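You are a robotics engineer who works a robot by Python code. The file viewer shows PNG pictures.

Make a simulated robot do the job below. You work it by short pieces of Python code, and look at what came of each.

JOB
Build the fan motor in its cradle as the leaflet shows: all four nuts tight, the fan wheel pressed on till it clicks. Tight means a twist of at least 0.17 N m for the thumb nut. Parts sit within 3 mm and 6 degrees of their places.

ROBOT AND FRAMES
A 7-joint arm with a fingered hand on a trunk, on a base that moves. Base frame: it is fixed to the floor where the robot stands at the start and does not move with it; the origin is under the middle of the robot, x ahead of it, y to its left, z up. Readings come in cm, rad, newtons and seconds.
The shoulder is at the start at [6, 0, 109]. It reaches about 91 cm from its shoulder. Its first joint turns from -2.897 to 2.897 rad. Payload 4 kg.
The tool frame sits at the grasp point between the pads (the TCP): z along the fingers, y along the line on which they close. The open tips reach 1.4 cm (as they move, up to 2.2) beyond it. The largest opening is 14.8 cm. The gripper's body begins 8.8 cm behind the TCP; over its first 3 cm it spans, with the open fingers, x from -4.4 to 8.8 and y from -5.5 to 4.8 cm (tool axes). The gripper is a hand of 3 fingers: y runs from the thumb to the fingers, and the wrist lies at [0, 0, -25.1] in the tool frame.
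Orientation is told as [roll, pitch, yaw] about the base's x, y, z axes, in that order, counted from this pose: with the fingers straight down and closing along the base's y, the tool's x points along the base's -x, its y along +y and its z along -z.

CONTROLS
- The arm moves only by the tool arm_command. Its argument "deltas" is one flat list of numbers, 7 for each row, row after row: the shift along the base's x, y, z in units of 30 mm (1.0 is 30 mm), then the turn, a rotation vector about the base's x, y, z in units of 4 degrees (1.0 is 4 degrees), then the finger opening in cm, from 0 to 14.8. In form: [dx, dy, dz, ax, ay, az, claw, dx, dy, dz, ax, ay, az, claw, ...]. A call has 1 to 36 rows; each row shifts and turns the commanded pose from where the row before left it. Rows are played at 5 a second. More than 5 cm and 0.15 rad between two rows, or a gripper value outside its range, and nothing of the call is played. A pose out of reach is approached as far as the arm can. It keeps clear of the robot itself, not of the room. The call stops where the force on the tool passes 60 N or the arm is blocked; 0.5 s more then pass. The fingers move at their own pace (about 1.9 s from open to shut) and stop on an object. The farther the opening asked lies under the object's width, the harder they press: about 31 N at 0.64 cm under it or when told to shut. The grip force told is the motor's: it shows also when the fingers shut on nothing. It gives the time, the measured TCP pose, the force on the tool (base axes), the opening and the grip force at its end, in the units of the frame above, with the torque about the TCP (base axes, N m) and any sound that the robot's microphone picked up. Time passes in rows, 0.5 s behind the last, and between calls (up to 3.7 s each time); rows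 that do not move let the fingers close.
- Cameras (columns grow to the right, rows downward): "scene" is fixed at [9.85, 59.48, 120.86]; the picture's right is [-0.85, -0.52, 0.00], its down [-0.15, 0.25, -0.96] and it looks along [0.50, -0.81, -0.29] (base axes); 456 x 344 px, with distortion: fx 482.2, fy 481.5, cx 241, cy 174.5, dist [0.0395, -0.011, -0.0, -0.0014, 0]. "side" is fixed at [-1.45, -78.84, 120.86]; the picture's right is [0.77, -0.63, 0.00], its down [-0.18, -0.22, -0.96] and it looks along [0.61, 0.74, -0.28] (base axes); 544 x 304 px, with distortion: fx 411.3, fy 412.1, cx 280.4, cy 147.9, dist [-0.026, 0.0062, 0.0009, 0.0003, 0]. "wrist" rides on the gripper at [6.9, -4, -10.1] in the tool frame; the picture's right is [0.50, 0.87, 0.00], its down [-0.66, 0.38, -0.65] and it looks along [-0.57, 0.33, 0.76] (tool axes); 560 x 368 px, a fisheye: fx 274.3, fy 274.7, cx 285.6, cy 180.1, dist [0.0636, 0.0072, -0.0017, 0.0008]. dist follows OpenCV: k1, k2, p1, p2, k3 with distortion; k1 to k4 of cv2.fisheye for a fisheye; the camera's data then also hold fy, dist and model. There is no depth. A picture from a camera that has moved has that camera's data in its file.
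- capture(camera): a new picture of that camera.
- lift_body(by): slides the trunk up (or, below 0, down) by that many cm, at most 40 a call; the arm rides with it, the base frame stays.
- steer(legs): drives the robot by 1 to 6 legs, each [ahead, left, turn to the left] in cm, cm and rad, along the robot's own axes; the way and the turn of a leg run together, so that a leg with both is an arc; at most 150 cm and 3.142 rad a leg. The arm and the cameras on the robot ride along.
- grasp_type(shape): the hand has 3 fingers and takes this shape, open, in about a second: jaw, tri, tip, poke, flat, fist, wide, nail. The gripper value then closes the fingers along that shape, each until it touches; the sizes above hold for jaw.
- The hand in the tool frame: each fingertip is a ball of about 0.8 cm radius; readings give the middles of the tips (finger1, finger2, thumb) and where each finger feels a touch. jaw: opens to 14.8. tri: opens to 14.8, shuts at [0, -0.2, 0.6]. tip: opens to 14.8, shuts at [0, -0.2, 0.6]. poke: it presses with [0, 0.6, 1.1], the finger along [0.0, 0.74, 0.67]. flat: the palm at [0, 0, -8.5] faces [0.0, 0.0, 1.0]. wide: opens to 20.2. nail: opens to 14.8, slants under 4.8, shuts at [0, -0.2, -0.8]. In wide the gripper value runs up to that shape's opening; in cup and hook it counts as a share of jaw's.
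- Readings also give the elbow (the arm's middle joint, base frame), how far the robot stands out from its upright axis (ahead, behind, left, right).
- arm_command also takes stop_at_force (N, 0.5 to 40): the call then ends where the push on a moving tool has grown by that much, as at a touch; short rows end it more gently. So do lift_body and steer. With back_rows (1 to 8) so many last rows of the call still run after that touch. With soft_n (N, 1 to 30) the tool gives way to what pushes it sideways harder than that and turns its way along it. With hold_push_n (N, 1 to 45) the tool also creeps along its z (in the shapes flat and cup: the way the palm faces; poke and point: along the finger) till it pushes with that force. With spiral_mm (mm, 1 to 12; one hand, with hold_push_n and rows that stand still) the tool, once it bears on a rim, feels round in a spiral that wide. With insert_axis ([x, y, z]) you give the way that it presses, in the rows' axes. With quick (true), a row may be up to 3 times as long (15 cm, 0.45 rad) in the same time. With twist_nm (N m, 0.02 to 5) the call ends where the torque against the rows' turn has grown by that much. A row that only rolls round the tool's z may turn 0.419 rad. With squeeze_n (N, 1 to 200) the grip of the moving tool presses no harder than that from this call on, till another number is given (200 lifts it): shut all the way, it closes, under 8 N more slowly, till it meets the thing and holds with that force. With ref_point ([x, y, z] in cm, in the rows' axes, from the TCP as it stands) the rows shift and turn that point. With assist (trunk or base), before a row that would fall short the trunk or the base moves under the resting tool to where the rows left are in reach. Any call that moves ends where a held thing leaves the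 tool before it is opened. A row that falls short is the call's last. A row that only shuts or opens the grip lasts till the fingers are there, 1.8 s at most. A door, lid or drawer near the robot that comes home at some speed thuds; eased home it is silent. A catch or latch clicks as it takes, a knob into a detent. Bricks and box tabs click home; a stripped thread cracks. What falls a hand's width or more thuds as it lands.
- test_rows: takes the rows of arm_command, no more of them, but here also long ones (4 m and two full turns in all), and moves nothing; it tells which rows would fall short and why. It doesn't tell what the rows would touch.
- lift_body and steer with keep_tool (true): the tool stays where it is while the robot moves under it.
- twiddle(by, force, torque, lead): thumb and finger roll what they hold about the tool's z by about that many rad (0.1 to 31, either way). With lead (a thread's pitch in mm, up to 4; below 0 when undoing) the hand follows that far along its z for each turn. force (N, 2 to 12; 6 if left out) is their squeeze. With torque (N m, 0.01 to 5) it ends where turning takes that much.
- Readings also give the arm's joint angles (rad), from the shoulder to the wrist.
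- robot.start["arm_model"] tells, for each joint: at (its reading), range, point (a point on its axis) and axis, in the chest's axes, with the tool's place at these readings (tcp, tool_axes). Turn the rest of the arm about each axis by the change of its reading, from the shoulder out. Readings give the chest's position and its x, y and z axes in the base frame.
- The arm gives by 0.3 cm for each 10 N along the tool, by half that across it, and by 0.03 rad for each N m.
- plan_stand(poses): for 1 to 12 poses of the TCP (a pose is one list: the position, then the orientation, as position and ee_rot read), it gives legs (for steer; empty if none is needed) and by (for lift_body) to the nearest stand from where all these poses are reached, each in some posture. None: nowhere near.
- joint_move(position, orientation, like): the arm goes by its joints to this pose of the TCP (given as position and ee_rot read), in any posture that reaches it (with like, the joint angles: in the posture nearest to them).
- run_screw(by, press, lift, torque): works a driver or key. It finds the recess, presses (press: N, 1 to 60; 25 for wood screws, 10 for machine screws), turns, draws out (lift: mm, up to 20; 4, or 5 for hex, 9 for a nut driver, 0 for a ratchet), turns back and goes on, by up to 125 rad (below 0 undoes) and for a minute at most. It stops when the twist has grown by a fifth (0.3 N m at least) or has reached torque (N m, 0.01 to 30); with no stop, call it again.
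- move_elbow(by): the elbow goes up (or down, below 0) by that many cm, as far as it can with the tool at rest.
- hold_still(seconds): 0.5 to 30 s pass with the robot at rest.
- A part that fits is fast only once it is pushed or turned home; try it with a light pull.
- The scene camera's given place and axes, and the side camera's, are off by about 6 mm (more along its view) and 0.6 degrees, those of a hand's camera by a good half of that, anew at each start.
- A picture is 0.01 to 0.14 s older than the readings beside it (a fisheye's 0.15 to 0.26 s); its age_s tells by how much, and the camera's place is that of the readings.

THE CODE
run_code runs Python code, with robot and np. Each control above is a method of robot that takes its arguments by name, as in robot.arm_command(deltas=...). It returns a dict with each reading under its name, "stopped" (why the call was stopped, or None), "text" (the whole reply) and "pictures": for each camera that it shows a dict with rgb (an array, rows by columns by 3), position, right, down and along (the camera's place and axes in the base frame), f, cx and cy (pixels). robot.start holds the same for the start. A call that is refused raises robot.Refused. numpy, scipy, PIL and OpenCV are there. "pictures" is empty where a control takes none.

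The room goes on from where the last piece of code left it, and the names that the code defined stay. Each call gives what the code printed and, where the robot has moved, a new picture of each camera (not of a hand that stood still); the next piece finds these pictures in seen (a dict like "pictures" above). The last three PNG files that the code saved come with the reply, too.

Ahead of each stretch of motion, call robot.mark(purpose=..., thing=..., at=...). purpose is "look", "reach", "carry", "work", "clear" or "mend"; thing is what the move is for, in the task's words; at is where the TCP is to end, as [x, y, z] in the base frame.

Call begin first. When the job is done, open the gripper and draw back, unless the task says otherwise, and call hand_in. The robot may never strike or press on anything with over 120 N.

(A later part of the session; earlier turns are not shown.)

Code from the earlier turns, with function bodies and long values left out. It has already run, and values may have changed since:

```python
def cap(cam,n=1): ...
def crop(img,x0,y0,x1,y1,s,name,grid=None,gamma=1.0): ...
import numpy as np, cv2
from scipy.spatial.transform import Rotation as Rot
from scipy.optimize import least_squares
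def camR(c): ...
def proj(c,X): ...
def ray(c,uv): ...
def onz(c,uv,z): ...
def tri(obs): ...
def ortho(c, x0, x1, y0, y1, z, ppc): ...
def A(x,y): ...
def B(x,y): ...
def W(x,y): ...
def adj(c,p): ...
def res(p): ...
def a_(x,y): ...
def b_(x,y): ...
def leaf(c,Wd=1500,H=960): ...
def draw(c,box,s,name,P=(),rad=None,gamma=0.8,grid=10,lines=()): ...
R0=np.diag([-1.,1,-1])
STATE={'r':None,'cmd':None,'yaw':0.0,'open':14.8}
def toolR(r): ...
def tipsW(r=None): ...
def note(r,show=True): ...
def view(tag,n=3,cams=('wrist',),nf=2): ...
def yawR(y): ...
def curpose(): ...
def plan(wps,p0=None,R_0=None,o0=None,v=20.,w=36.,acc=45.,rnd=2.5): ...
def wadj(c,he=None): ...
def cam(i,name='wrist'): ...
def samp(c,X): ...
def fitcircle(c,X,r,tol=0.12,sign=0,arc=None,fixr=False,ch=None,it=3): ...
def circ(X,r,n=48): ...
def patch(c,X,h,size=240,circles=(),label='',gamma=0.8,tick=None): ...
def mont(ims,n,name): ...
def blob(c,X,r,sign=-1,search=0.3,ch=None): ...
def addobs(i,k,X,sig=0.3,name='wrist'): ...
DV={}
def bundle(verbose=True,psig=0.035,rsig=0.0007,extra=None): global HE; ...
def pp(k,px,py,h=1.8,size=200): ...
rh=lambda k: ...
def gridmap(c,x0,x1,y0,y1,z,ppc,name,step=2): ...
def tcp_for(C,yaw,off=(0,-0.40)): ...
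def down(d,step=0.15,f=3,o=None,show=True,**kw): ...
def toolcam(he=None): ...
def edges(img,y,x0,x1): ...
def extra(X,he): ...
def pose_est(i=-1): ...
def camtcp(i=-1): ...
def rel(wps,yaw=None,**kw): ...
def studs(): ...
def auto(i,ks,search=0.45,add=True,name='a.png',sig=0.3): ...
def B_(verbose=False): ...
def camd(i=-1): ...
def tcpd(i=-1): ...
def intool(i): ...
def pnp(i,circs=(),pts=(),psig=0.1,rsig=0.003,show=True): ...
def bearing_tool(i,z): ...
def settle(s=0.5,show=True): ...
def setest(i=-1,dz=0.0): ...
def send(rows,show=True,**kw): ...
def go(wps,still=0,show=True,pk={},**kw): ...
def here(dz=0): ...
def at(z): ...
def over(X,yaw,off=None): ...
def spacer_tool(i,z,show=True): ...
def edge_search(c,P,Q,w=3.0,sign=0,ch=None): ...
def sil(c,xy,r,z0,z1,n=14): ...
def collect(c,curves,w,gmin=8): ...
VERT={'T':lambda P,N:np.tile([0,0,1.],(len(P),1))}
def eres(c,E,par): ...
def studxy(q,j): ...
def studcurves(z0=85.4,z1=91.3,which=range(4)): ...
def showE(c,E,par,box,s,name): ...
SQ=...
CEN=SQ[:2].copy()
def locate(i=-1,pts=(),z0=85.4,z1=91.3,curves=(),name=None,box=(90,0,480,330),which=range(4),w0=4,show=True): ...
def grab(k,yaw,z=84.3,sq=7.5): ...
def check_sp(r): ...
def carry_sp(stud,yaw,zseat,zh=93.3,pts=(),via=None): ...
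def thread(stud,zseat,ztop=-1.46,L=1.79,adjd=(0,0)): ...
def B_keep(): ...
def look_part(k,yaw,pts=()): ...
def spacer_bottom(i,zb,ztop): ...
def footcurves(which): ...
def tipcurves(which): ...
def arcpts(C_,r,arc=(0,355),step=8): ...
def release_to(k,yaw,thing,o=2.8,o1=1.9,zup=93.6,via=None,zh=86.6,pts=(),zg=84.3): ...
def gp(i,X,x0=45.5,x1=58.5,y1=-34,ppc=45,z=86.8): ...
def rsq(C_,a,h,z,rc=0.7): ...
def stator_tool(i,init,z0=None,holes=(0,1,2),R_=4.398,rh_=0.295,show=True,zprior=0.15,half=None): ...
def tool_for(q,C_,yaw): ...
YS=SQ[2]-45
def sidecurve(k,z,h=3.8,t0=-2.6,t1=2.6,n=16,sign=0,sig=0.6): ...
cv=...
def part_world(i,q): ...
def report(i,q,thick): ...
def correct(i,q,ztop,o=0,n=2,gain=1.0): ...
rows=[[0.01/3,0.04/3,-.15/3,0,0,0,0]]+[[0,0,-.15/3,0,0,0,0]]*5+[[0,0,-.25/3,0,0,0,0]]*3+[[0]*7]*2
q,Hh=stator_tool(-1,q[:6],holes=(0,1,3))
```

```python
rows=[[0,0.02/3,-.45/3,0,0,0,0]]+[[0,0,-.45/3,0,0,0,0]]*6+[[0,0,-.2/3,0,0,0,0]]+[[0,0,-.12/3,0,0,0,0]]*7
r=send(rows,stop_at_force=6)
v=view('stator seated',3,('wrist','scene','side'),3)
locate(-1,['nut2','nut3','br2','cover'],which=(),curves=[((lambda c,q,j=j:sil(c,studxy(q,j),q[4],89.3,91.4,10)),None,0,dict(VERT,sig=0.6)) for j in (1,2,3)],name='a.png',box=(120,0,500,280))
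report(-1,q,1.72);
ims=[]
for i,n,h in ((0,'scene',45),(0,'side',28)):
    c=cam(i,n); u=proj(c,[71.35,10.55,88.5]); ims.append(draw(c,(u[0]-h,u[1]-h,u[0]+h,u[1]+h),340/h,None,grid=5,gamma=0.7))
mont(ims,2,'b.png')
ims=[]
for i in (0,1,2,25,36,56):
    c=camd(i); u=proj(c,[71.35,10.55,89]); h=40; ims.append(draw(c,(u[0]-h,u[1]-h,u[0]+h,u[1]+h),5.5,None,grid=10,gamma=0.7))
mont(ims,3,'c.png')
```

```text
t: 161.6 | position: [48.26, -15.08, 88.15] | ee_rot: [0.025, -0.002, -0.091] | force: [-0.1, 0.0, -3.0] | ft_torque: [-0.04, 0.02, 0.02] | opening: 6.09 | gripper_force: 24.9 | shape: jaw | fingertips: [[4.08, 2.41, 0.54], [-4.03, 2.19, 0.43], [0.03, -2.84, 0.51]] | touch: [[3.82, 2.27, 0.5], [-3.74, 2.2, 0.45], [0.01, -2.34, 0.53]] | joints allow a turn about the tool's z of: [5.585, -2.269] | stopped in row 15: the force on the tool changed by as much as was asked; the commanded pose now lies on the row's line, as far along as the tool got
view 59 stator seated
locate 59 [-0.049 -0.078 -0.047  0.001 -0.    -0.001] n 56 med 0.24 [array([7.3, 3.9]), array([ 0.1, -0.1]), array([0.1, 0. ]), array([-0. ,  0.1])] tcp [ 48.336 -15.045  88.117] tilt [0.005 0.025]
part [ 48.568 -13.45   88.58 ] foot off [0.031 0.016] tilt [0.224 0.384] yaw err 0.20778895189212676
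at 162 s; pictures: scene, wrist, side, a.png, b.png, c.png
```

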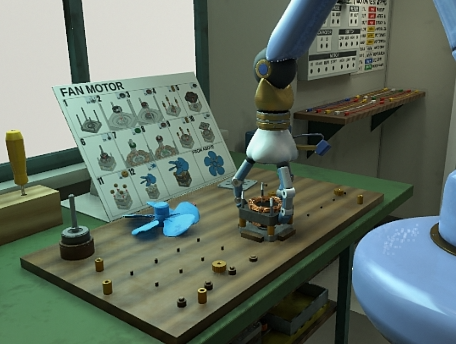

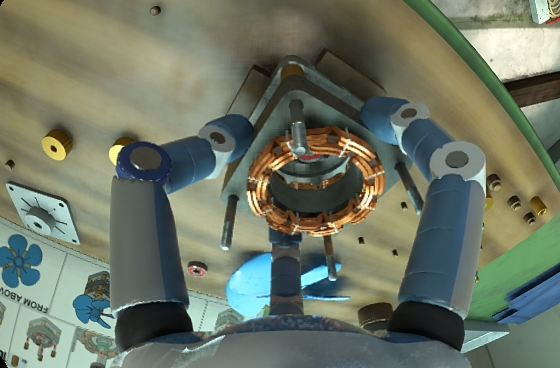

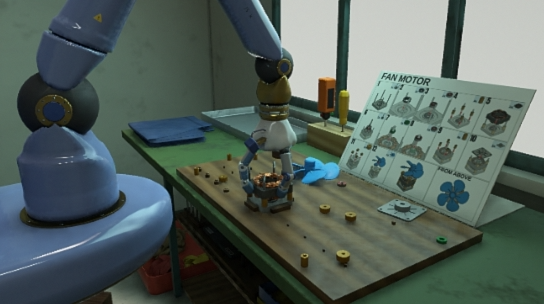

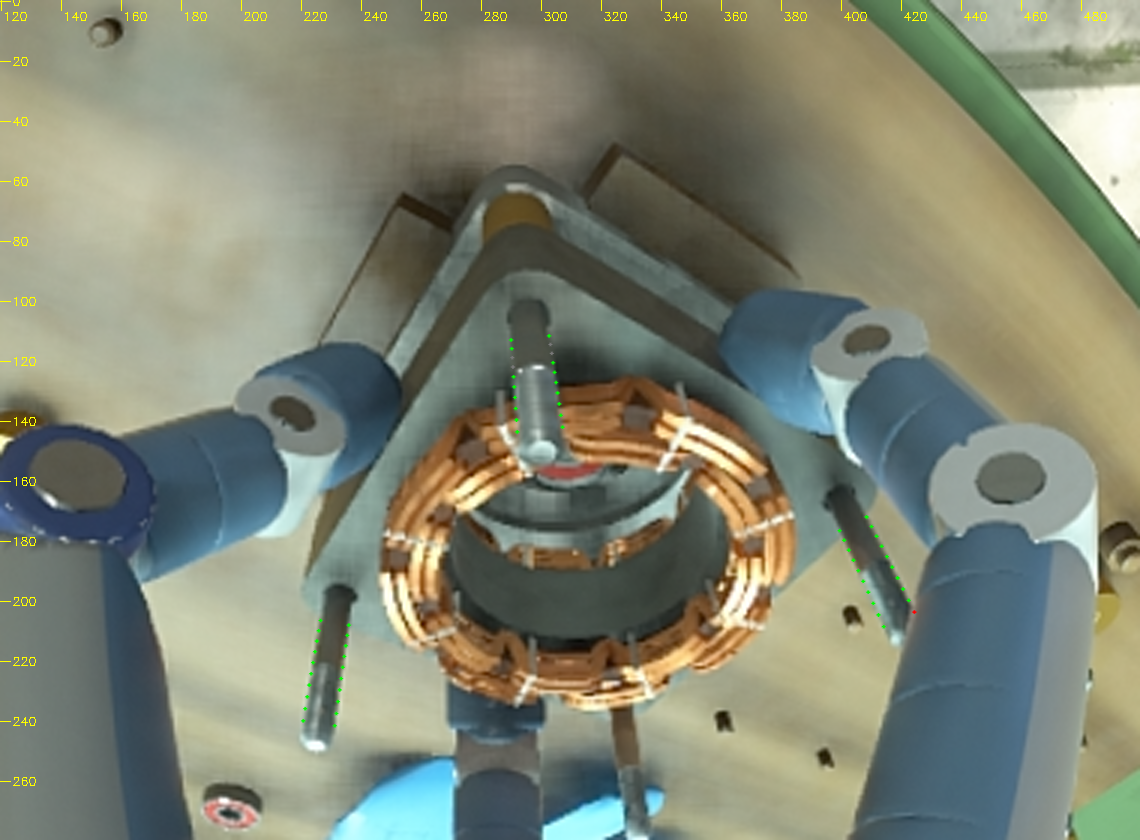

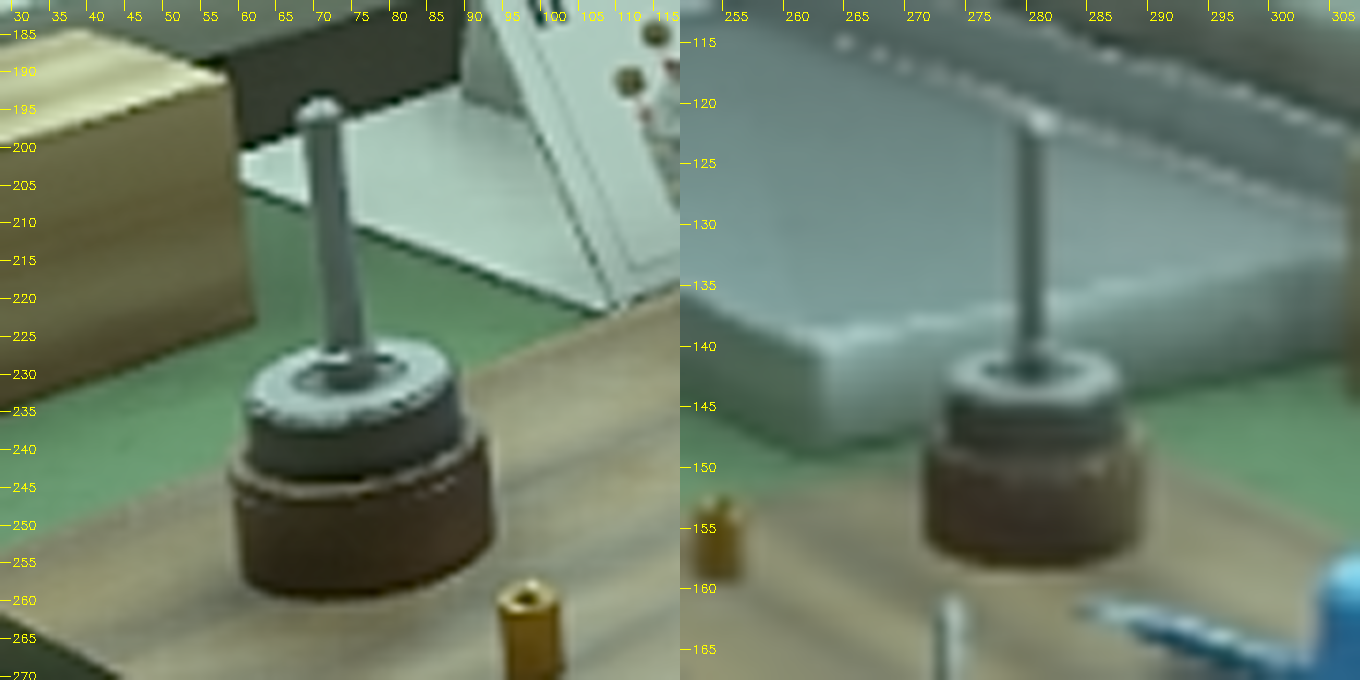

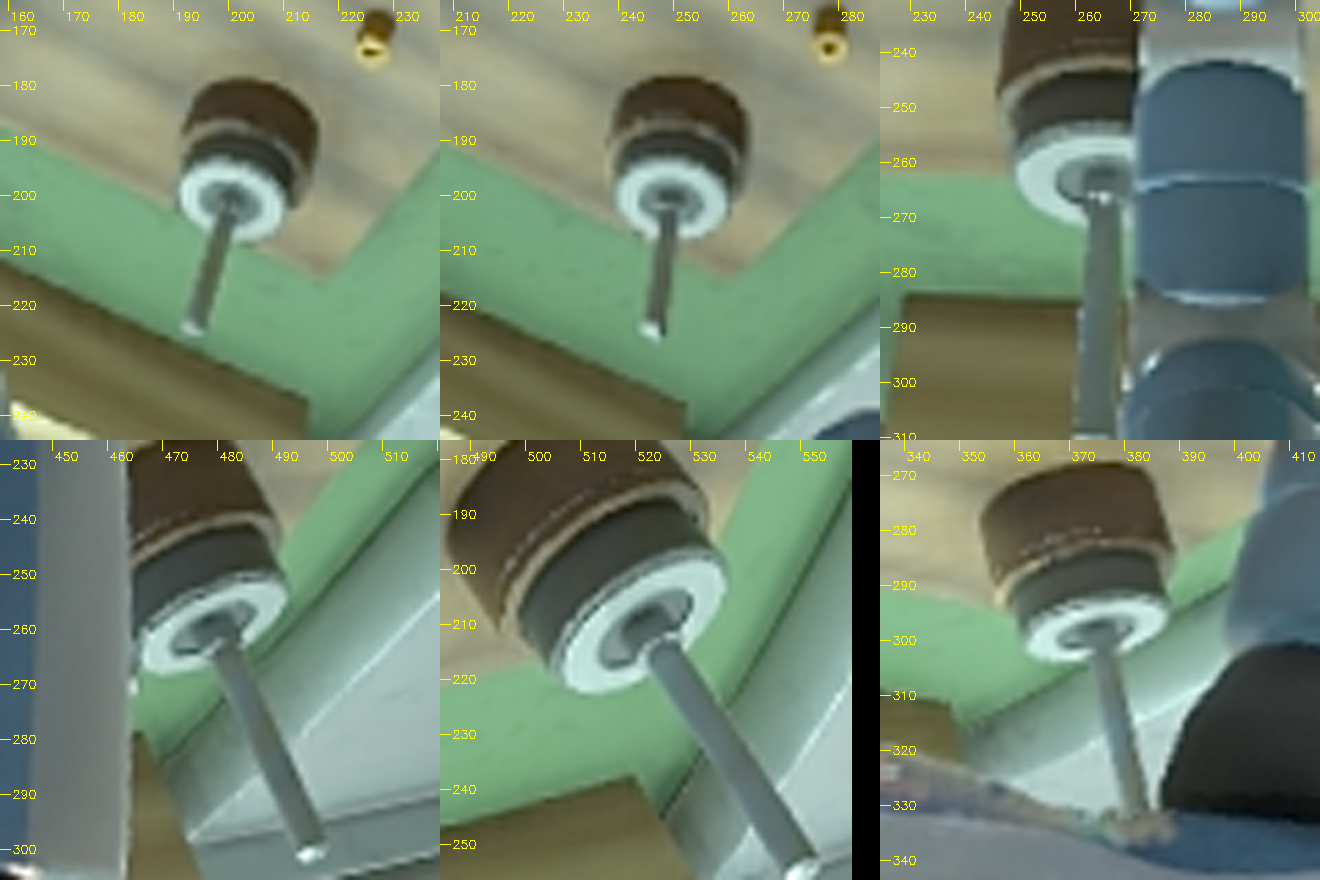

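```python
robot.mark(purpose='clear',thing='stator',at=at(95.5))
r=send([[0,0,0,0,0,0,10.5],[0,0,0,0,0,0,10.5],[0,0,0.3/3,0,0,0,10.5]],False)
p=here()
r=go([dict(p=at(93),v=12),dict(p=[p[0]+2,p[1]+1.5,96.5],R=yawR(-20),v=14)],pk=dict(o0=10.5))
r=note(robot.grasp_type(shape='nail')); STATE['open']=14.8
v=view('after stator',4,('wrist','scene','side'),3)
# rotor model fit
RQ=np.array([71.35,10.55,0.4,2.0,2.5])
vs=[(0,'scene'),(0,'side'),(0,'wrist'),(1,'wrist'),(25,'wrist'),(36,'wrist'),(56,'wrist')]
cs=[camd(i) if n=='wrist' else cam(i,n) for i,n in vs]
cv=[(lambda c,q:sil(c,q[:2],q[2],89.3,93,8),0,dict(VERT,sig=.6)),(lambda c,q:sil(c,q[:2],q[4],84.2,85.6,4),0,dict(VERT,sig=.6)),(lambda c,q:sil(c,q[:2],q[3],86.6,87.3,3),0,dict(VERT,sig=.6))]
for w in (2.5,1.5):
    EE=[collect(c,[(f,RQ,sg,o) for f,sg,o in cv],w) for c in cs]
    RQ=least_squares(lambda q:np.concatenate([eres(c,E,q) for c,E in zip(cs,EE)]),RQ,loss='cauchy').x; print(RQ)
L=[circ([*RQ[:2],z],r_) for z,r_ in [(83.8,RQ[4]),(86.0,RQ[4]),(87.7,RQ[3]),(88.2,.4),(94.1,.4)]]
ims=[]
for c in (cs[0],cs[4],cs[5]):
    u=proj(c,[*RQ[:2],88.5]); h=42; ims.append(draw(c,(u[0]-30,u[1]-h,u[0]+30,u[1]+h),8,None,grid=10,gamma=0.7,lines=L))
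mont(ims,3,'a.png')
print(tri([(cam(0,'scene'),(17,150)),(cam(0,'side'),(343,105))]))
draw(cam(-1),(170,0,400,200),5,'b.png',grid=20);
```

```text
t: 165.7 | position: [50.24, -13.59, 96.3] | ee_rot: [-0.002, 0.002, -0.35] | force: [0.6, -0.3, -0.8] | ft_torque: [0.01, -0.02, 0.01] | opening: 10.51 | gripper_force: 0.0 | shape: jaw | fingertips: [[5.28, 3.02, 0.63], [-5.14, 2.99, 0.61], [0.0, -6.05, 0.65]] | joints allow a turn about the tool's z of: [5.236, -2.618]
rows 6 err [-0.02 -0.01 -0.2 ] rot err deg [-0.07  0.15 -0.05]
t: 166.6 | position: [50.23, -13.61, 96.27] | ee_rot: [-0.002, 0.003, -0.348] | force: [-1.1, 0.7, 0.8] | ft_torque: [-0.01, -0.02, -0.04] | opening: 14.32 | gripper_force: 0.0 | shape: nail | fingertips: [[7.17, 4.03, 0.62], [-7.05, 4.09, 0.58], [-0.01, -8.07, 0.61]]
view 60 after stator
[71.287 10.592  0.363  2.144  2.67 ]
[71.285 10.591  0.364  2.145  2.678]
(array([91.592,  5.24 , 97.59 ]), [array([0.4, 1.2]), array([ 0.2, -0.7])])
at 167 s; pictures: scene, wrist, side, a.png, b.png
```

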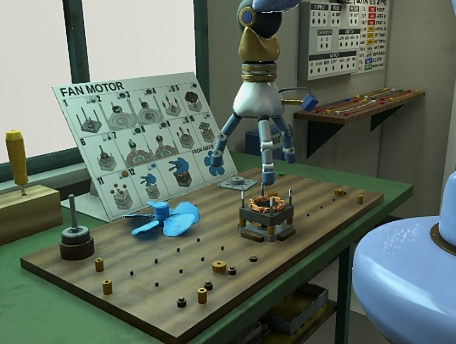

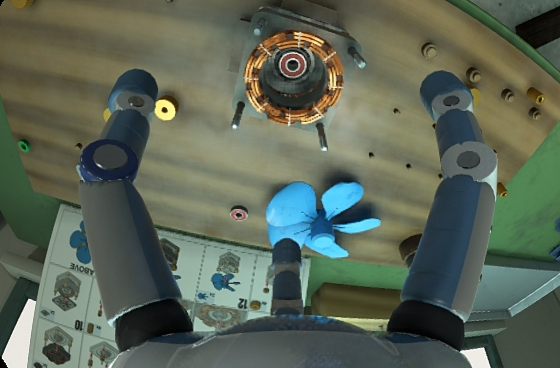

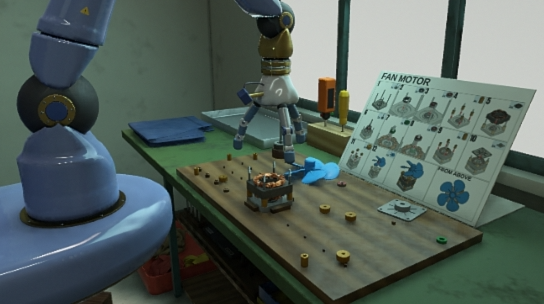

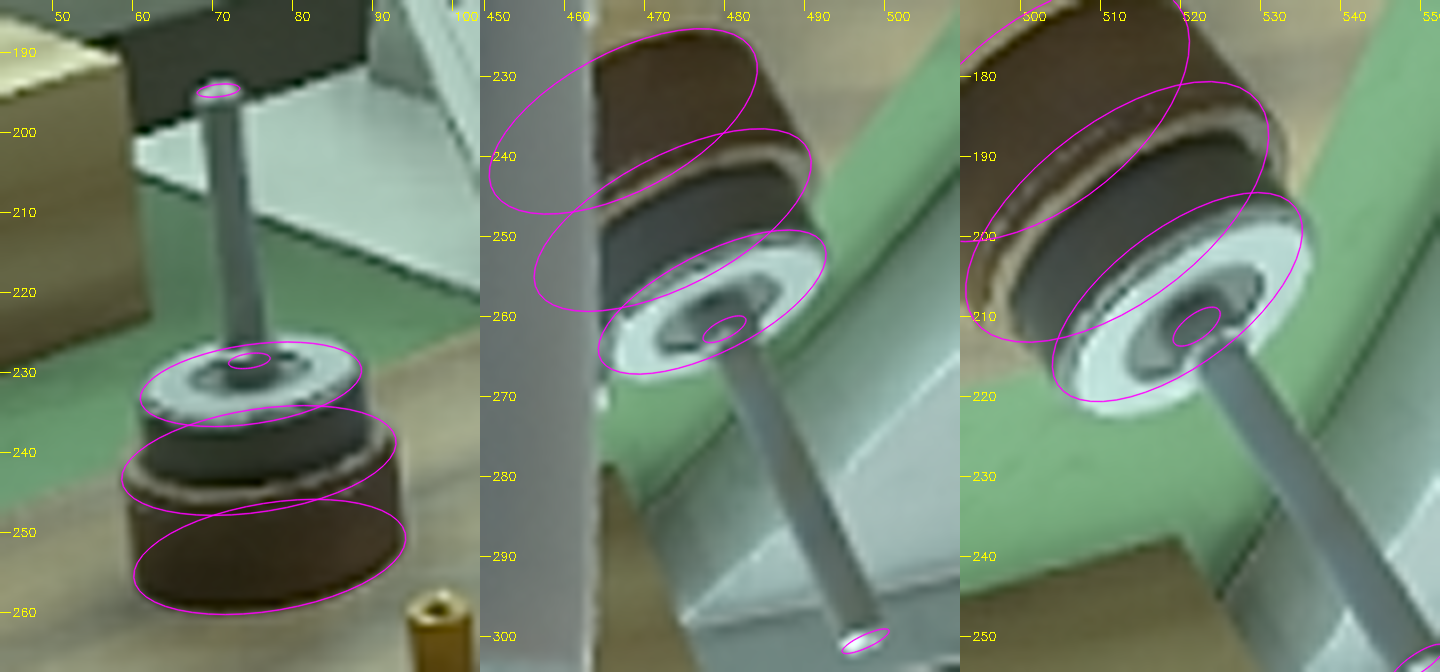

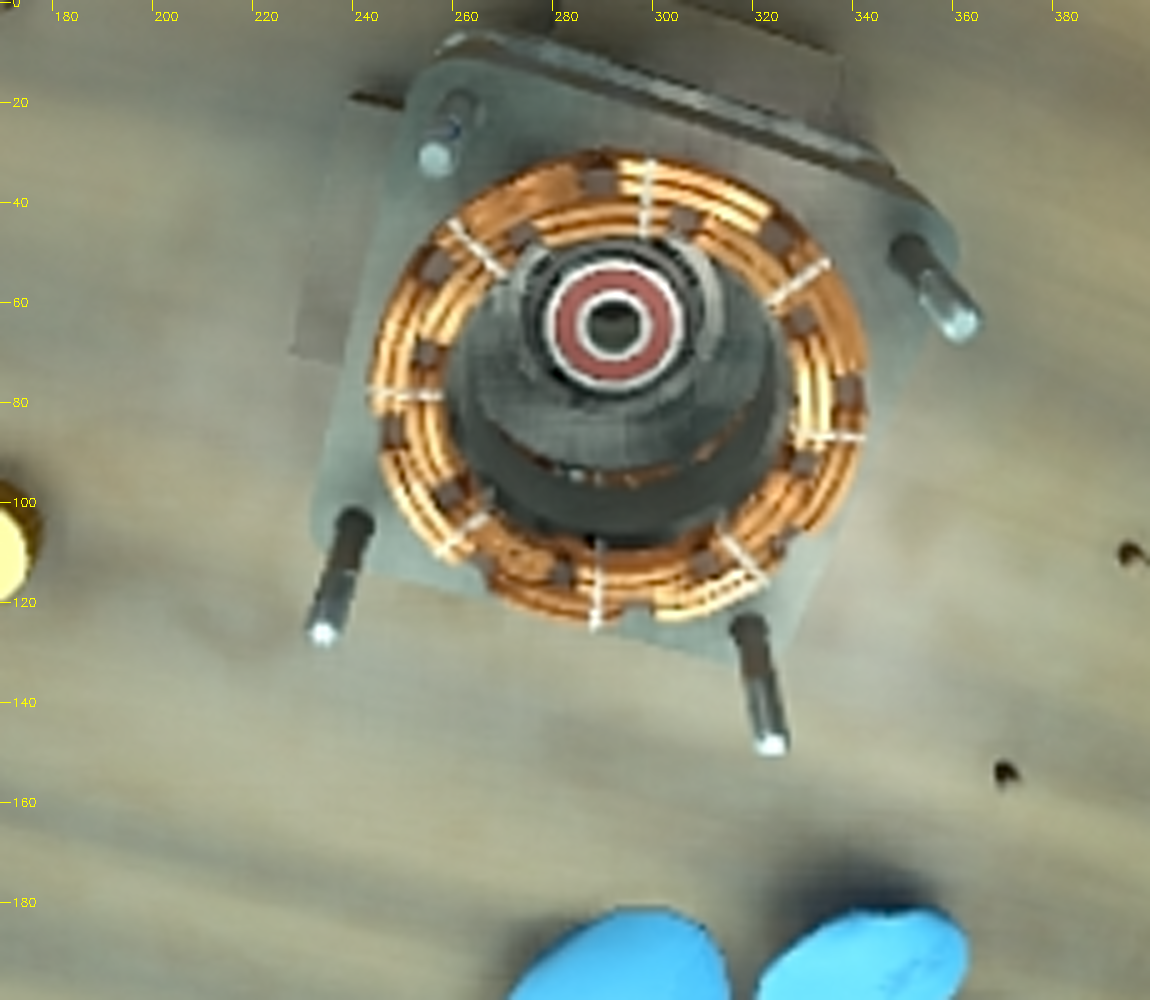

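```python
locate(60,['br2','nut2','green'],z0=89.2,z1=91.4); setest(60)
c=camd(60)
print('bore',fitcircle(c,[*CEN,88.58],2.3,0.15,1,arc=(-100,-60,50,90),fixr=False),'bearing',fitcircle(c,[*CEN,85.66],.573,0.1,-1,ch=(0,.5,.5)))
STATE['thing']='rotor'; YR=-36.2
xy=over(RQ,YR)
robot.mark(purpose='reach',thing='rotor',at=[*xy,92.2])
r=go([dict(p=[68,6.5,96.8],yaw=YR,o=2.6,v=20,rnd=3),dict(p=[*xy,96.5],v=14,rnd=1),dict(p=[*xy,95.2],v=5)],still=3)
v=view('above rotor',4)
c=cam(-1)
draw(c,(170,30,400,240),5,'a.png',grid=20,lines=[circ([*RQ[:2],z],r_) for z,r_ in [(86.25,RQ[4]),(87.8,2.05),(88.6,.4),(94.2,.4)]]);
```

```text
locate 60 [ 0.018  0.037 -0.023  0.     0.    -0.   ] n 102 med 0.2 [array([-0., -0.]), array([-0.1, -0.3]), array([0.1, 0.2])] tcp [ 50.169 -13.609  96.391] tilt [-0.003  0.   ]
bore (array([ 48.529, -13.623,  88.58 ]), np.float64(2.4044749932896226), 0.011524383226518609) bearing (array([ 48.515, -13.465,  85.66 ]), np.float64(0.5867437104758755), 0.009110143117662506)
t: 170.1 | position: [71.31, 10.64, 95.33] | ee_rot: [0.0, -0.006, -0.629] | force: [0.0, 0.3, 0.4] | mean force: [0.35, 0.04, 0.09] | ft_torque: [0.0, 0.01, 0.0] | opening: 2.55 | gripper_force: 0.0 | shape: nail | fingertips: [[1.74, 1.07, -0.78], [-1.76, 1.06, -0.79], [0.02, -2.12, -0.76]] | joints allow a turn about the tool's z of: [3.84, -2.618]
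rows 17 err [0.13 0.04 0.13] rot err deg [-0.2  -0.28  0.16]
view 61 above rotor
at 170 s; pictures: scene, wrist, side, a.png
```

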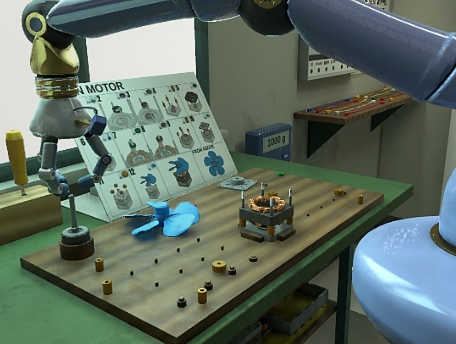

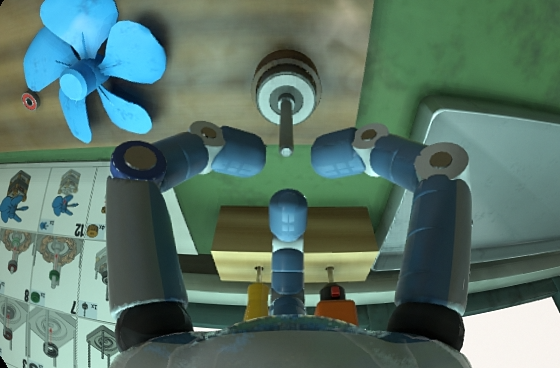

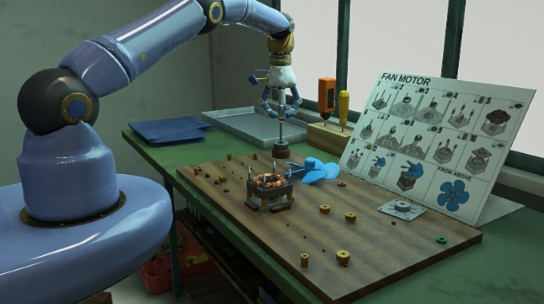

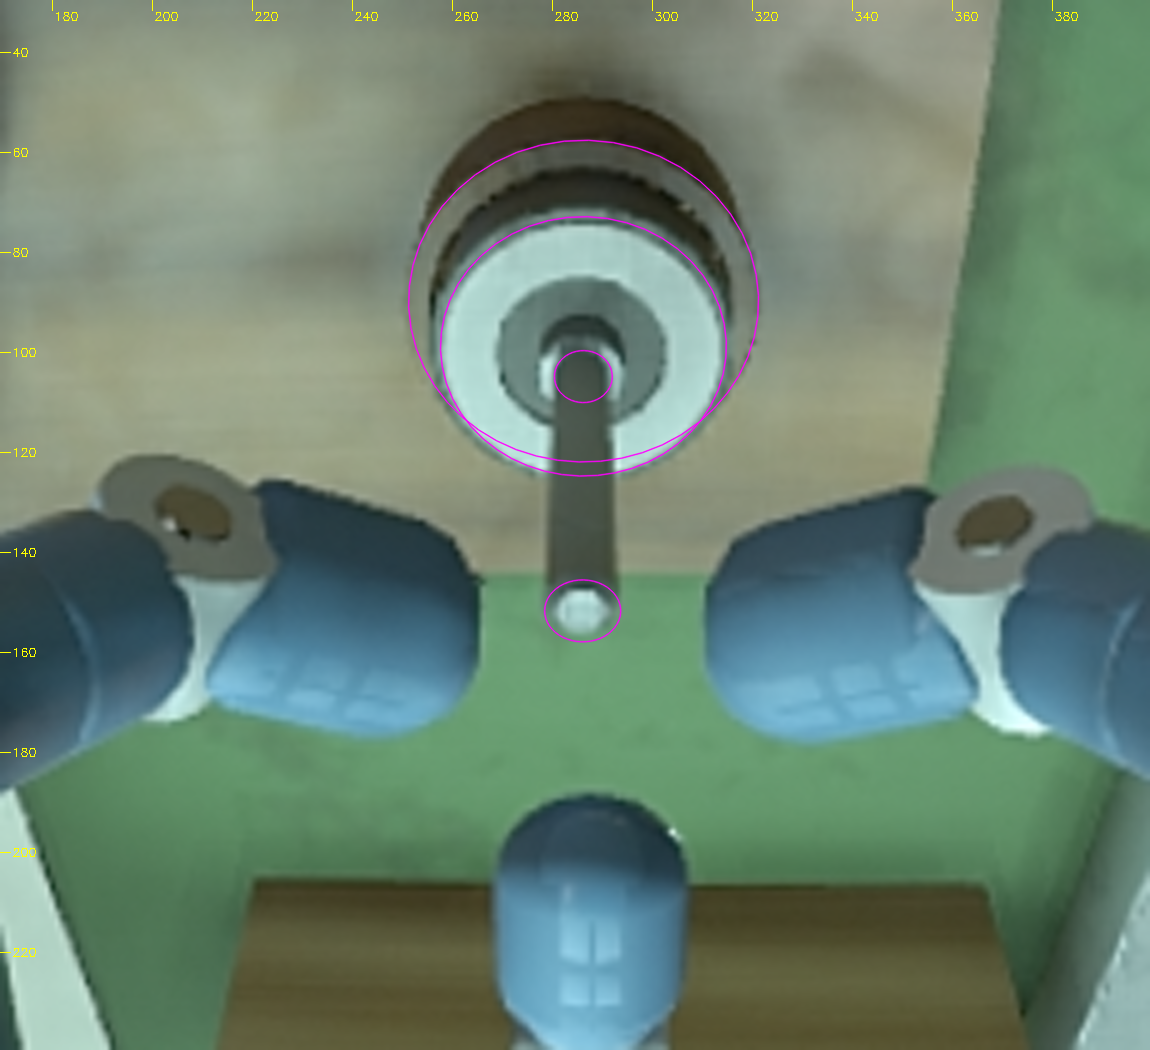

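```python
locate(61,['br2'],which=(),curves=[((lambda c,q:sil(c,RQ[:2],.39,89.3,93.5,10)),None,0,dict(VERT,sig=.5)),((lambda c,q:arcpts([*RQ[:2],83.8],RQ[4],(130,215))),None,1,{}),((lambda c,q:arcpts([*RQ[:2],87.85],1.2,(50,290))),None,1,{})])
setest(61); xy=over(RQ,YR); print(xy-here()[:2])
r=go([dict(p=[*xy,94.4],yaw=YR,v=4),dict(p=[*xy,92.0],v=4)],still=1,show=False)
r=send([[0,0,0,0,0,0,0]]*3,squeeze_n=7.5)
r=send([[0,0,0,0,0,0,0]]*2,squeeze_n=15)
v=view('rotor shut',3)
a=draw(cam(-1),(230,60,345,225),6,None,grid=20)
if 0.3<r['opening']<1.0:
    robot.mark(purpose='carry',thing='rotor',at=[*CEN,93])
    r=send([[0,0,.4/3,0,0,0,0],[0,0,.8/3,0,0,0,0],[0,0,1/3,0,0,0,0],[0,0,.8/3,0,0,0,0],[0,0,.4/3,0,0,0,0]]); settle()
    v=view('rotor lifted',3,('wrist','scene','side'),4)
    b=draw(cam(-1),(230,60,345,225),6,None,grid=20)
    mont([a,b],2,'a.png')
    c=cam(-1,'scene'); u=proj(c,[*RQ[:2],91]); draw(c,(u[0]-40,u[1]-55,u[0]+40,u[1]+50),9,'b.png',gamma=.7);
```

```text
locate 61 [ 0.005  0.017 -0.073 -0.001 -0.001  0.002] n 62 med 0.35 [array([-0.2,  0.2])] tcp [71.242 10.682 95.177] tilt [ 0.006 -0.003]
[-0.059 -0.078]
t: 173.3 | position: [71.21, 10.58, 91.9] | ee_rot: [-0.001, 0.004, -0.634] | force: [0.3, 0.0, 0.4] | mean force: [-0.27, 0.19, 0.15] | ft_torque: [-0.01, 0.0, 0.01] | opening: 0.39 | gripper_force: 5.3 | shape: nail | fingertips: [[0.82, 0.51, -0.79], [-1.01, 0.49, -0.88], [-0.01, -0.93, -0.88]] | touch: [[0.37, 0.27, -0.84], [-0.28, 0.16, -0.96], [0.0, -0.44, -0.81]] | joints allow a turn about the tool's z of: [3.84, -2.618]
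t: 173.8 | position: [71.21, 10.58, 91.89] | ee_rot: [-0.001, 0.004, -0.634] | force: [-0.2, 0.4, 0.0] | mean force: [0.04, 0.36, -0.15] | ft_torque: [0.01, 0.03, 0.01] | opening: 0.34 | gripper_force: 10.1 | shape: nail | fingertips: [[0.82, 0.51, -0.79], [-0.81, 0.57, -0.98], [-0.01, -0.93, -0.88]] | touch: [[0.42, 0.22, -0.73], [-0.28, 0.2, -0.79], [0.04, -0.37, -0.74]] | joints allow a turn about the tool's z of: [3.84, -2.618]
view 62 rotor shut
t: 175.3 | position: [71.18, 10.71, 95.4] | ee_rot: [0.001, 0.004, -0.634] | force: [0.6, 0.2, -2.8] | ft_torque: [0.0, 0.01, -0.04] | opening: 0.29 | gripper_force: 15.0 | shape: nail | fingertips: [[0.82, 0.51, -0.79], [-0.84, 0.47, -0.93], [0.03, -0.84, -0.82]] | touch: [[0.41, 0.16, -0.71], [-0.36, 0.24, -0.69], [0.05, -0.31, -0.67]] | joints allow a turn about the tool's z of: [3.84, -2.618]
t: 175.8 | position: [71.17, 10.69, 95.38] | ee_rot: [-0.001, 0.004, -0.634] | force: [0.0, -0.4, -1.7] | mean force: [0.24, -0.15, -2.42] | ft_torque: [0.0, -0.04, 0.0] | opening: 0.29 | gripper_force: 14.8 | shape: nail | fingertips: [[0.82, 0.51, -0.79], [-0.84, 0.47, -0.93], [0.03, -0.84, -0.82]] | touch: [[0.38, 0.21, -0.73], [-0.29, 0.25, -0.7], [-0.05, -0.38, -0.74]]
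view 63 rotor lifted
at 176 s; pictures: scene, wrist, side, a.png, b.png
```

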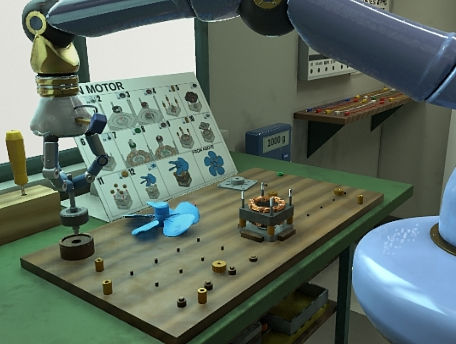

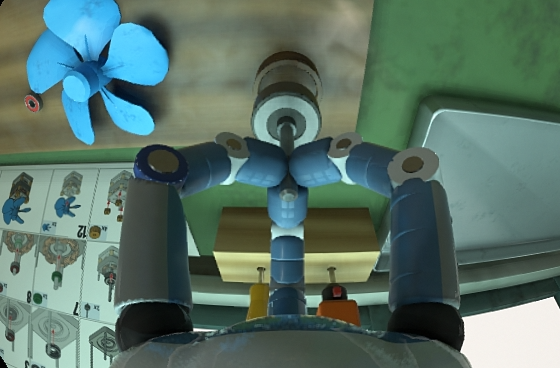

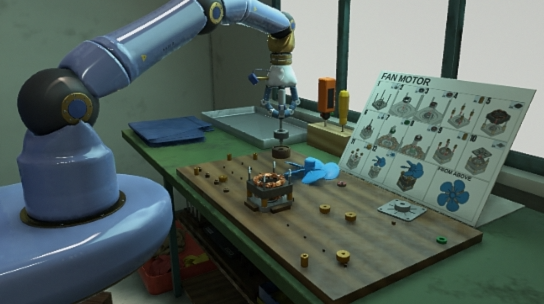

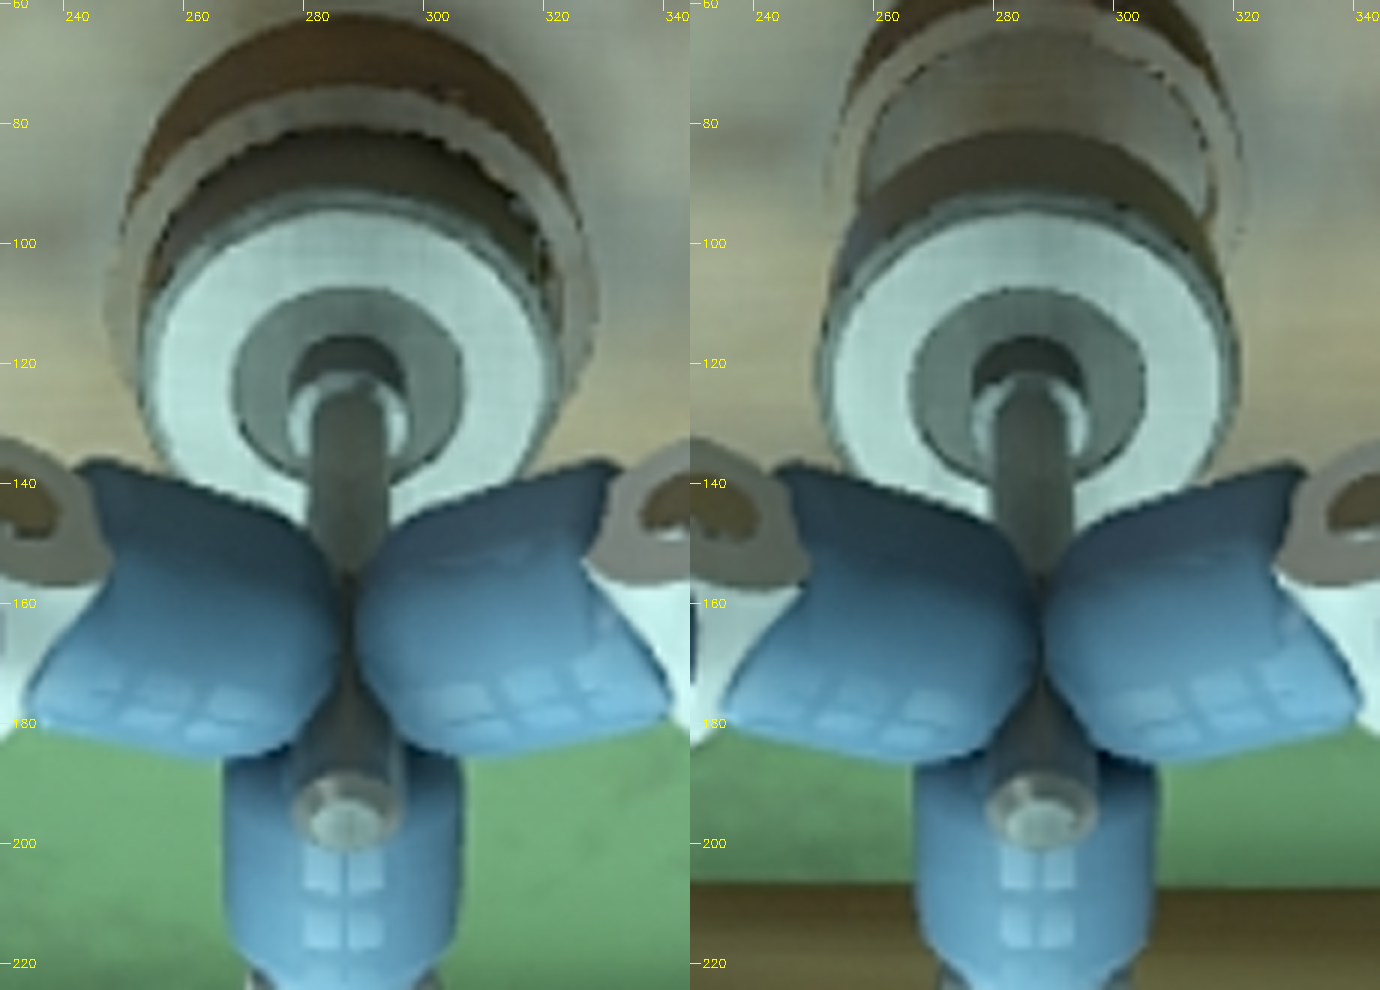

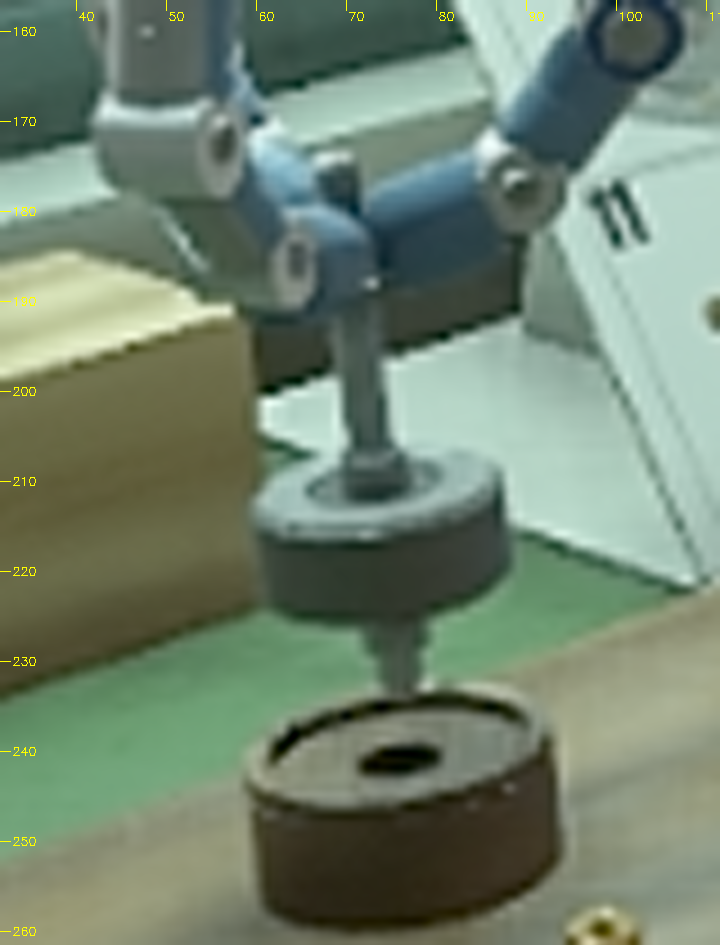

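```python
c=cam(63,'scene')
def zat(c,xy,v):
    zs=np.linspace(80,105,2501); u=proj(c,np.c_[np.tile(xy,(len(zs),1)),zs]); return zs[np.abs(u[:,1]-v).argmin()]
print([zat(c,RQ[:2],v) for v in (234,228.3,218.8,210.3,207.3,174.3)])
def rotor_tool(i,zr,show=True):
    """top ring centre and shaft tip in the tool frame"""
    t=intool(i); X=onz(t,(286.5,123),zr); X1,r1,e=fitcircle(t,X,1.2,0.12,1,arc=(-150,90)); X2,r2,e=fitcircle(t,X1,2.03,0.1,-1,arc=(-125,65))
    T=onz(t,(287,196.5),zr-6.36); T,r3,e=fitcircle(t,T,.25,.08,0,arc=(-130,70),fixr=False)
    if show: print('ring',X1,round(r1,3),X2,round(r2,3),'tip',T,round(r3,3))
    return (X1+X2)/2,T
c=camd(61);print(fitcircle(c,[*RQ[:2],87.85],1.2,0.1,1,arc=(50,290)),fitcircle(c,[*RQ[:2],87.85],2.03,0.1,-1,arc=(70,270)))
rotor_tool(62,4.05);rotor_tool(63,4.05)
xy=over(CEN,YR); p=here()
r=go([dict(p=[p[0]-1,p[1]-1,97.3],v=8),dict(p=[57,-4.5,100.9],v=16,rnd=4),dict(p=[*xy,100.7],v=14,rnd=1.2),dict(p=[*xy,96.6],v=6)],still=3)
v=view('rotor over bore',4,('wrist','scene','side'),3)
locate(-1,['nut2','nut3','br2','nut1'],z0=89.2,z1=91.4,name='a.png',box=(100,0,480,280)); rotor_tool(-1,4.05)
ims=[]
for n,h in (('scene',40),('side',40)):
    c=cam(-1,n); u=proj(c,[*CEN,91.5]); ims.append(draw(c,(u[0]-h,u[1]-h,u[0]+h,u[1]+h),8.5,None,lines=[np.array([[*CEN,z] for z in (85,92,99)])]))
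mont(ims,2,'b.png')
```

```text
[np.float64(87.23), np.float64(88.25), np.float64(89.94), np.float64(91.43), np.float64(91.95), np.float64(97.56)]
(array([71.311, 10.579, 87.85 ]), np.float64(1.2221641905611986), 0.009144449296571766) (array([71.312, 10.571, 87.85 ]), np.float64(1.9787109486432228), 0.008186796391838724)
ring [-0.12   0.104  4.05 ] 1.219 [-0.113  0.099  4.05 ] 1.989 tip [-0.071  0.032 -2.31 ] 0.245
ring [-0.195  0.024  4.05 ] 1.233 [-0.179  0.016  4.05 ] 1.984 tip [-0.047  0.059 -2.31 ] 0.239
t: 180.0 | position: [48.4, -13.39, 96.7] | ee_rot: [-0.001, 0.004, -0.634] | force: [0.1, 0.2, -2.4] | mean force: [0.12, -0.01, -2.04] | ft_torque: [-0.02, 0.02, -0.02] | opening: 0.29 | gripper_force: 15.2 | shape: nail | fingertips: [[0.82, 0.51, -0.79], [-0.71, 0.51, -0.82], [0.03, -0.84, -0.82]] | touch: [[0.48, 0.2, -0.71], [-0.33, 0.27, -0.67], [-0.08, -0.49, -0.65]] | joints allow a turn about the tool's z of: [5.061, -2.094]
rows 21 err [-0.02  0.05  0.1 ] rot err deg [ 0.09  0.22 -0.13]
view 64 rotor over bore
locate 64 [ 0.06   0.223  0.014 -0.002 -0.002  0.002] n 70 med 0.18 [array([0.1, 0.1]), array([-0.9, -0. ]), array([4.2, 2.1]), array([-0. , -0.5])] tcp [ 48.451 -13.277  96.613] tilt [-0.003 -0.002]
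ring [-0.197  0.016  4.05 ] 1.239 [-0.183  0.016  4.05 ] 1.985 tip [-0.058  0.081 -2.31 ] 0.255
at 180 s; pictures: scene, wrist, side, a.png, b.png
```

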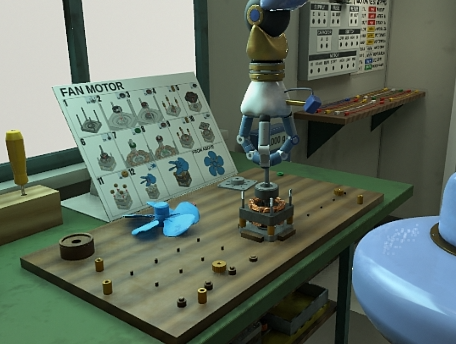

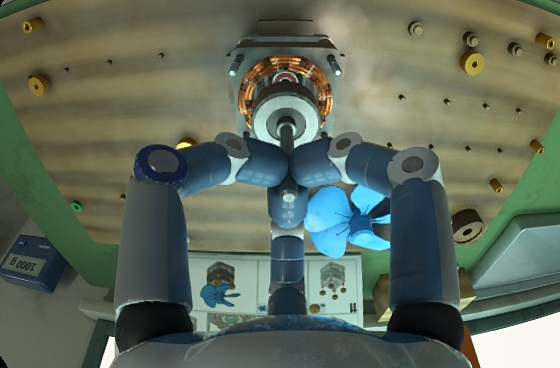

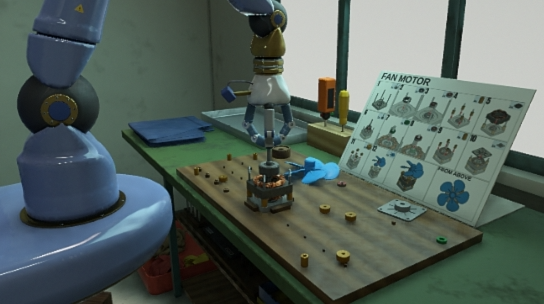

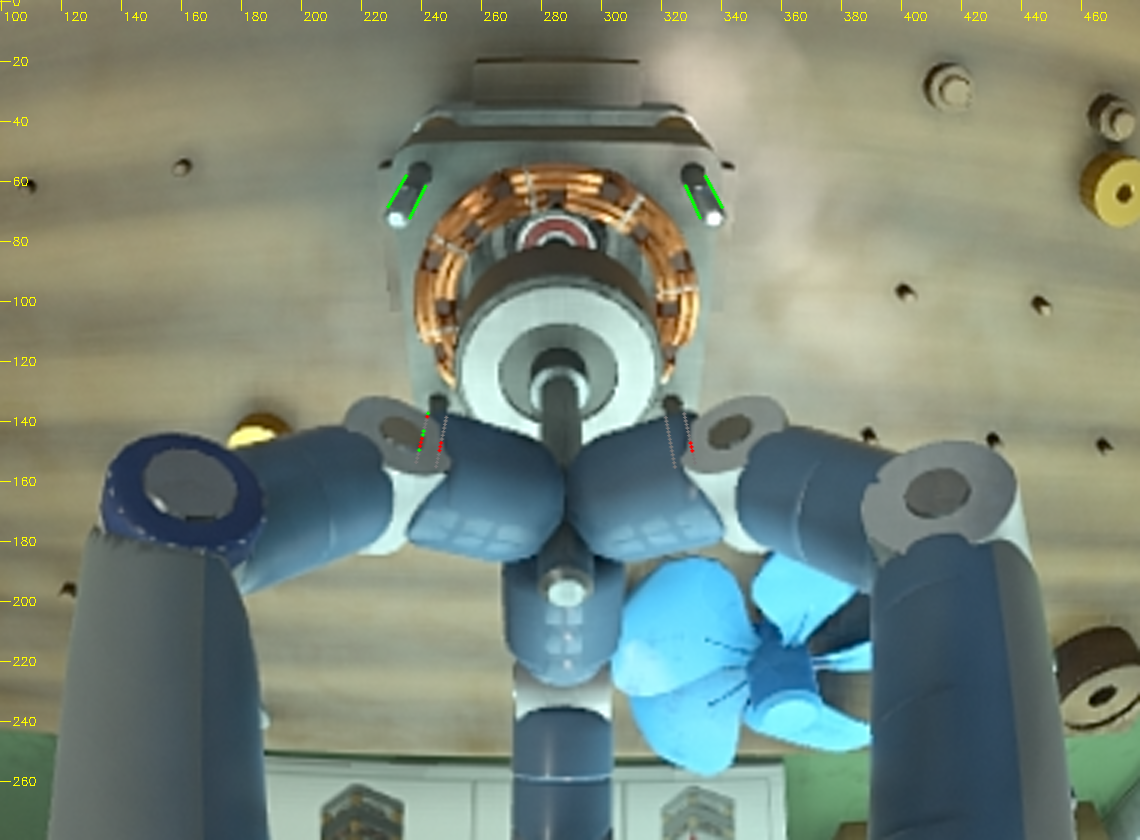

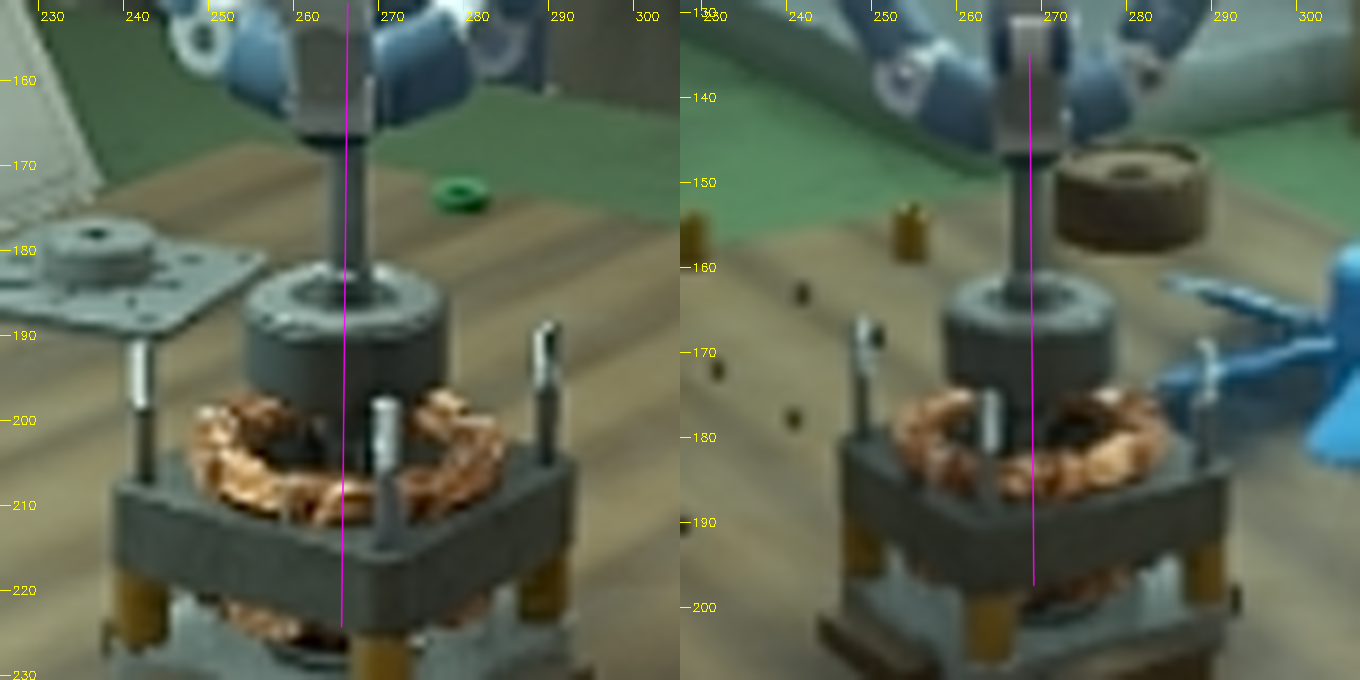

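```python
near=[((lambda c,q,j=j:sil(c,studxy(q,j),q[4],89.2,91.4,10)),None,0,dict(VERT,sig=0.6)) for j in (1,2)]
brg=[((lambda c,q:arcpts([48.515,-13.465,85.66],.96,(130,215))),None,1,dict(ch=(0,.5,.5),sig=.4))]
locate(64,['nut1','nut4','sp3','sp2','sp1','green'],which=(),curves=near+[sidecurve(2,88.58,sign=-1,sig=1.0)],name='a.png',box=(0,0,560,260))
c=camd(60); print(fitcircle(c,[*CEN,85.66],.96,0.08,1,ch=(0,.5,.5)))
c=camd(64); print(fitcircle(c,[*CEN,85.66],.96,0.1,1,arc=(130,215),ch=(0,.5,.5),fixr=True),fitcircle(c,[*CEN,85.66],.58,0.1,-1,arc=(135,210),ch=(0,.5,.5),fixr=True))
def rotor_world(i):
    A,T=rotor_tool(i,4.05,False); p,R=tcpd(i); ax=(A-T)/np.linalg.norm(A-T); tip=A+ax*4.07
    tw=p+R@tip; aw=R@ax; print('stub',tw,'off',tw[:2]-CEN,'body off',(p+R@(A+ax))[:2]-CEN,'axis',aw); return tw,aw,R@tip
tw,aw,ref=rotor_world(64)
# the fixed cameras as a check on the body's place
for n in ('scene','side'):
    c=cam(64,n); 
    for nm,f,q0 in (('studs',lambda c,q:tuple(np.concatenate(x) for x in zip(*[sil(c,studxy(SQ,j)+q,.245,89.3,90.3,5) for j in (0,2) if n=='scene']+[sil(c,studxy(SQ,j)+q,.245,89.3,90.3,5) for j in (1,3) if n=='side'])),np.zeros(2)),('body',lambda c,q:sil(c,CEN+q,2.15,91.0,92.0,6),np.zeros(2))):
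        rgt=np.array(c['right'][:2]); E=collect(c,[(f,q0,0,VERT)],2)
        s_=least_squares(lambda a:eres(c,E,a[0]*rgt),[0.]); print(n,nm,np.round(s_.x,3),rgt)
```

```text
locate 64 [ 0.096  0.202  0.026 -0.001  0.     0.003] n 56 med 0.18 [array([-0.2, -0.2]), array([-0.1, -0.2]), array([ 0.1, -0.5]), array([-0.,  0.]), array([0., 0.]), array([-0., -0.])] tcp [ 48.468 -13.279  96.608] tilt [-0.005 -0.001]
(array([ 48.513, -13.472,  85.66 ]), np.float64(0.9490199371472395), 0.008482432146795282)
(array([ 48.511, -13.466,  85.66 ]), 0.96, 0.0065778796035330656) (array([ 48.483, -13.459,  85.66 ]), 0.58, 0.00494802092903962)
stub [ 48.634 -13.472  88.489] off [ 0.107 -0.014] body off [0.089 0.053] axis [ 0.006 -0.022 -1.   ]
scene studs [0.03] [-0.856 -0.517]
scene body [0.051] [-0.856 -0.517]
side studs [0.055] [ 0.775 -0.631]
side body [-0.07] [ 0.775 -0.631]
at 180 s; pictures: a.png
```

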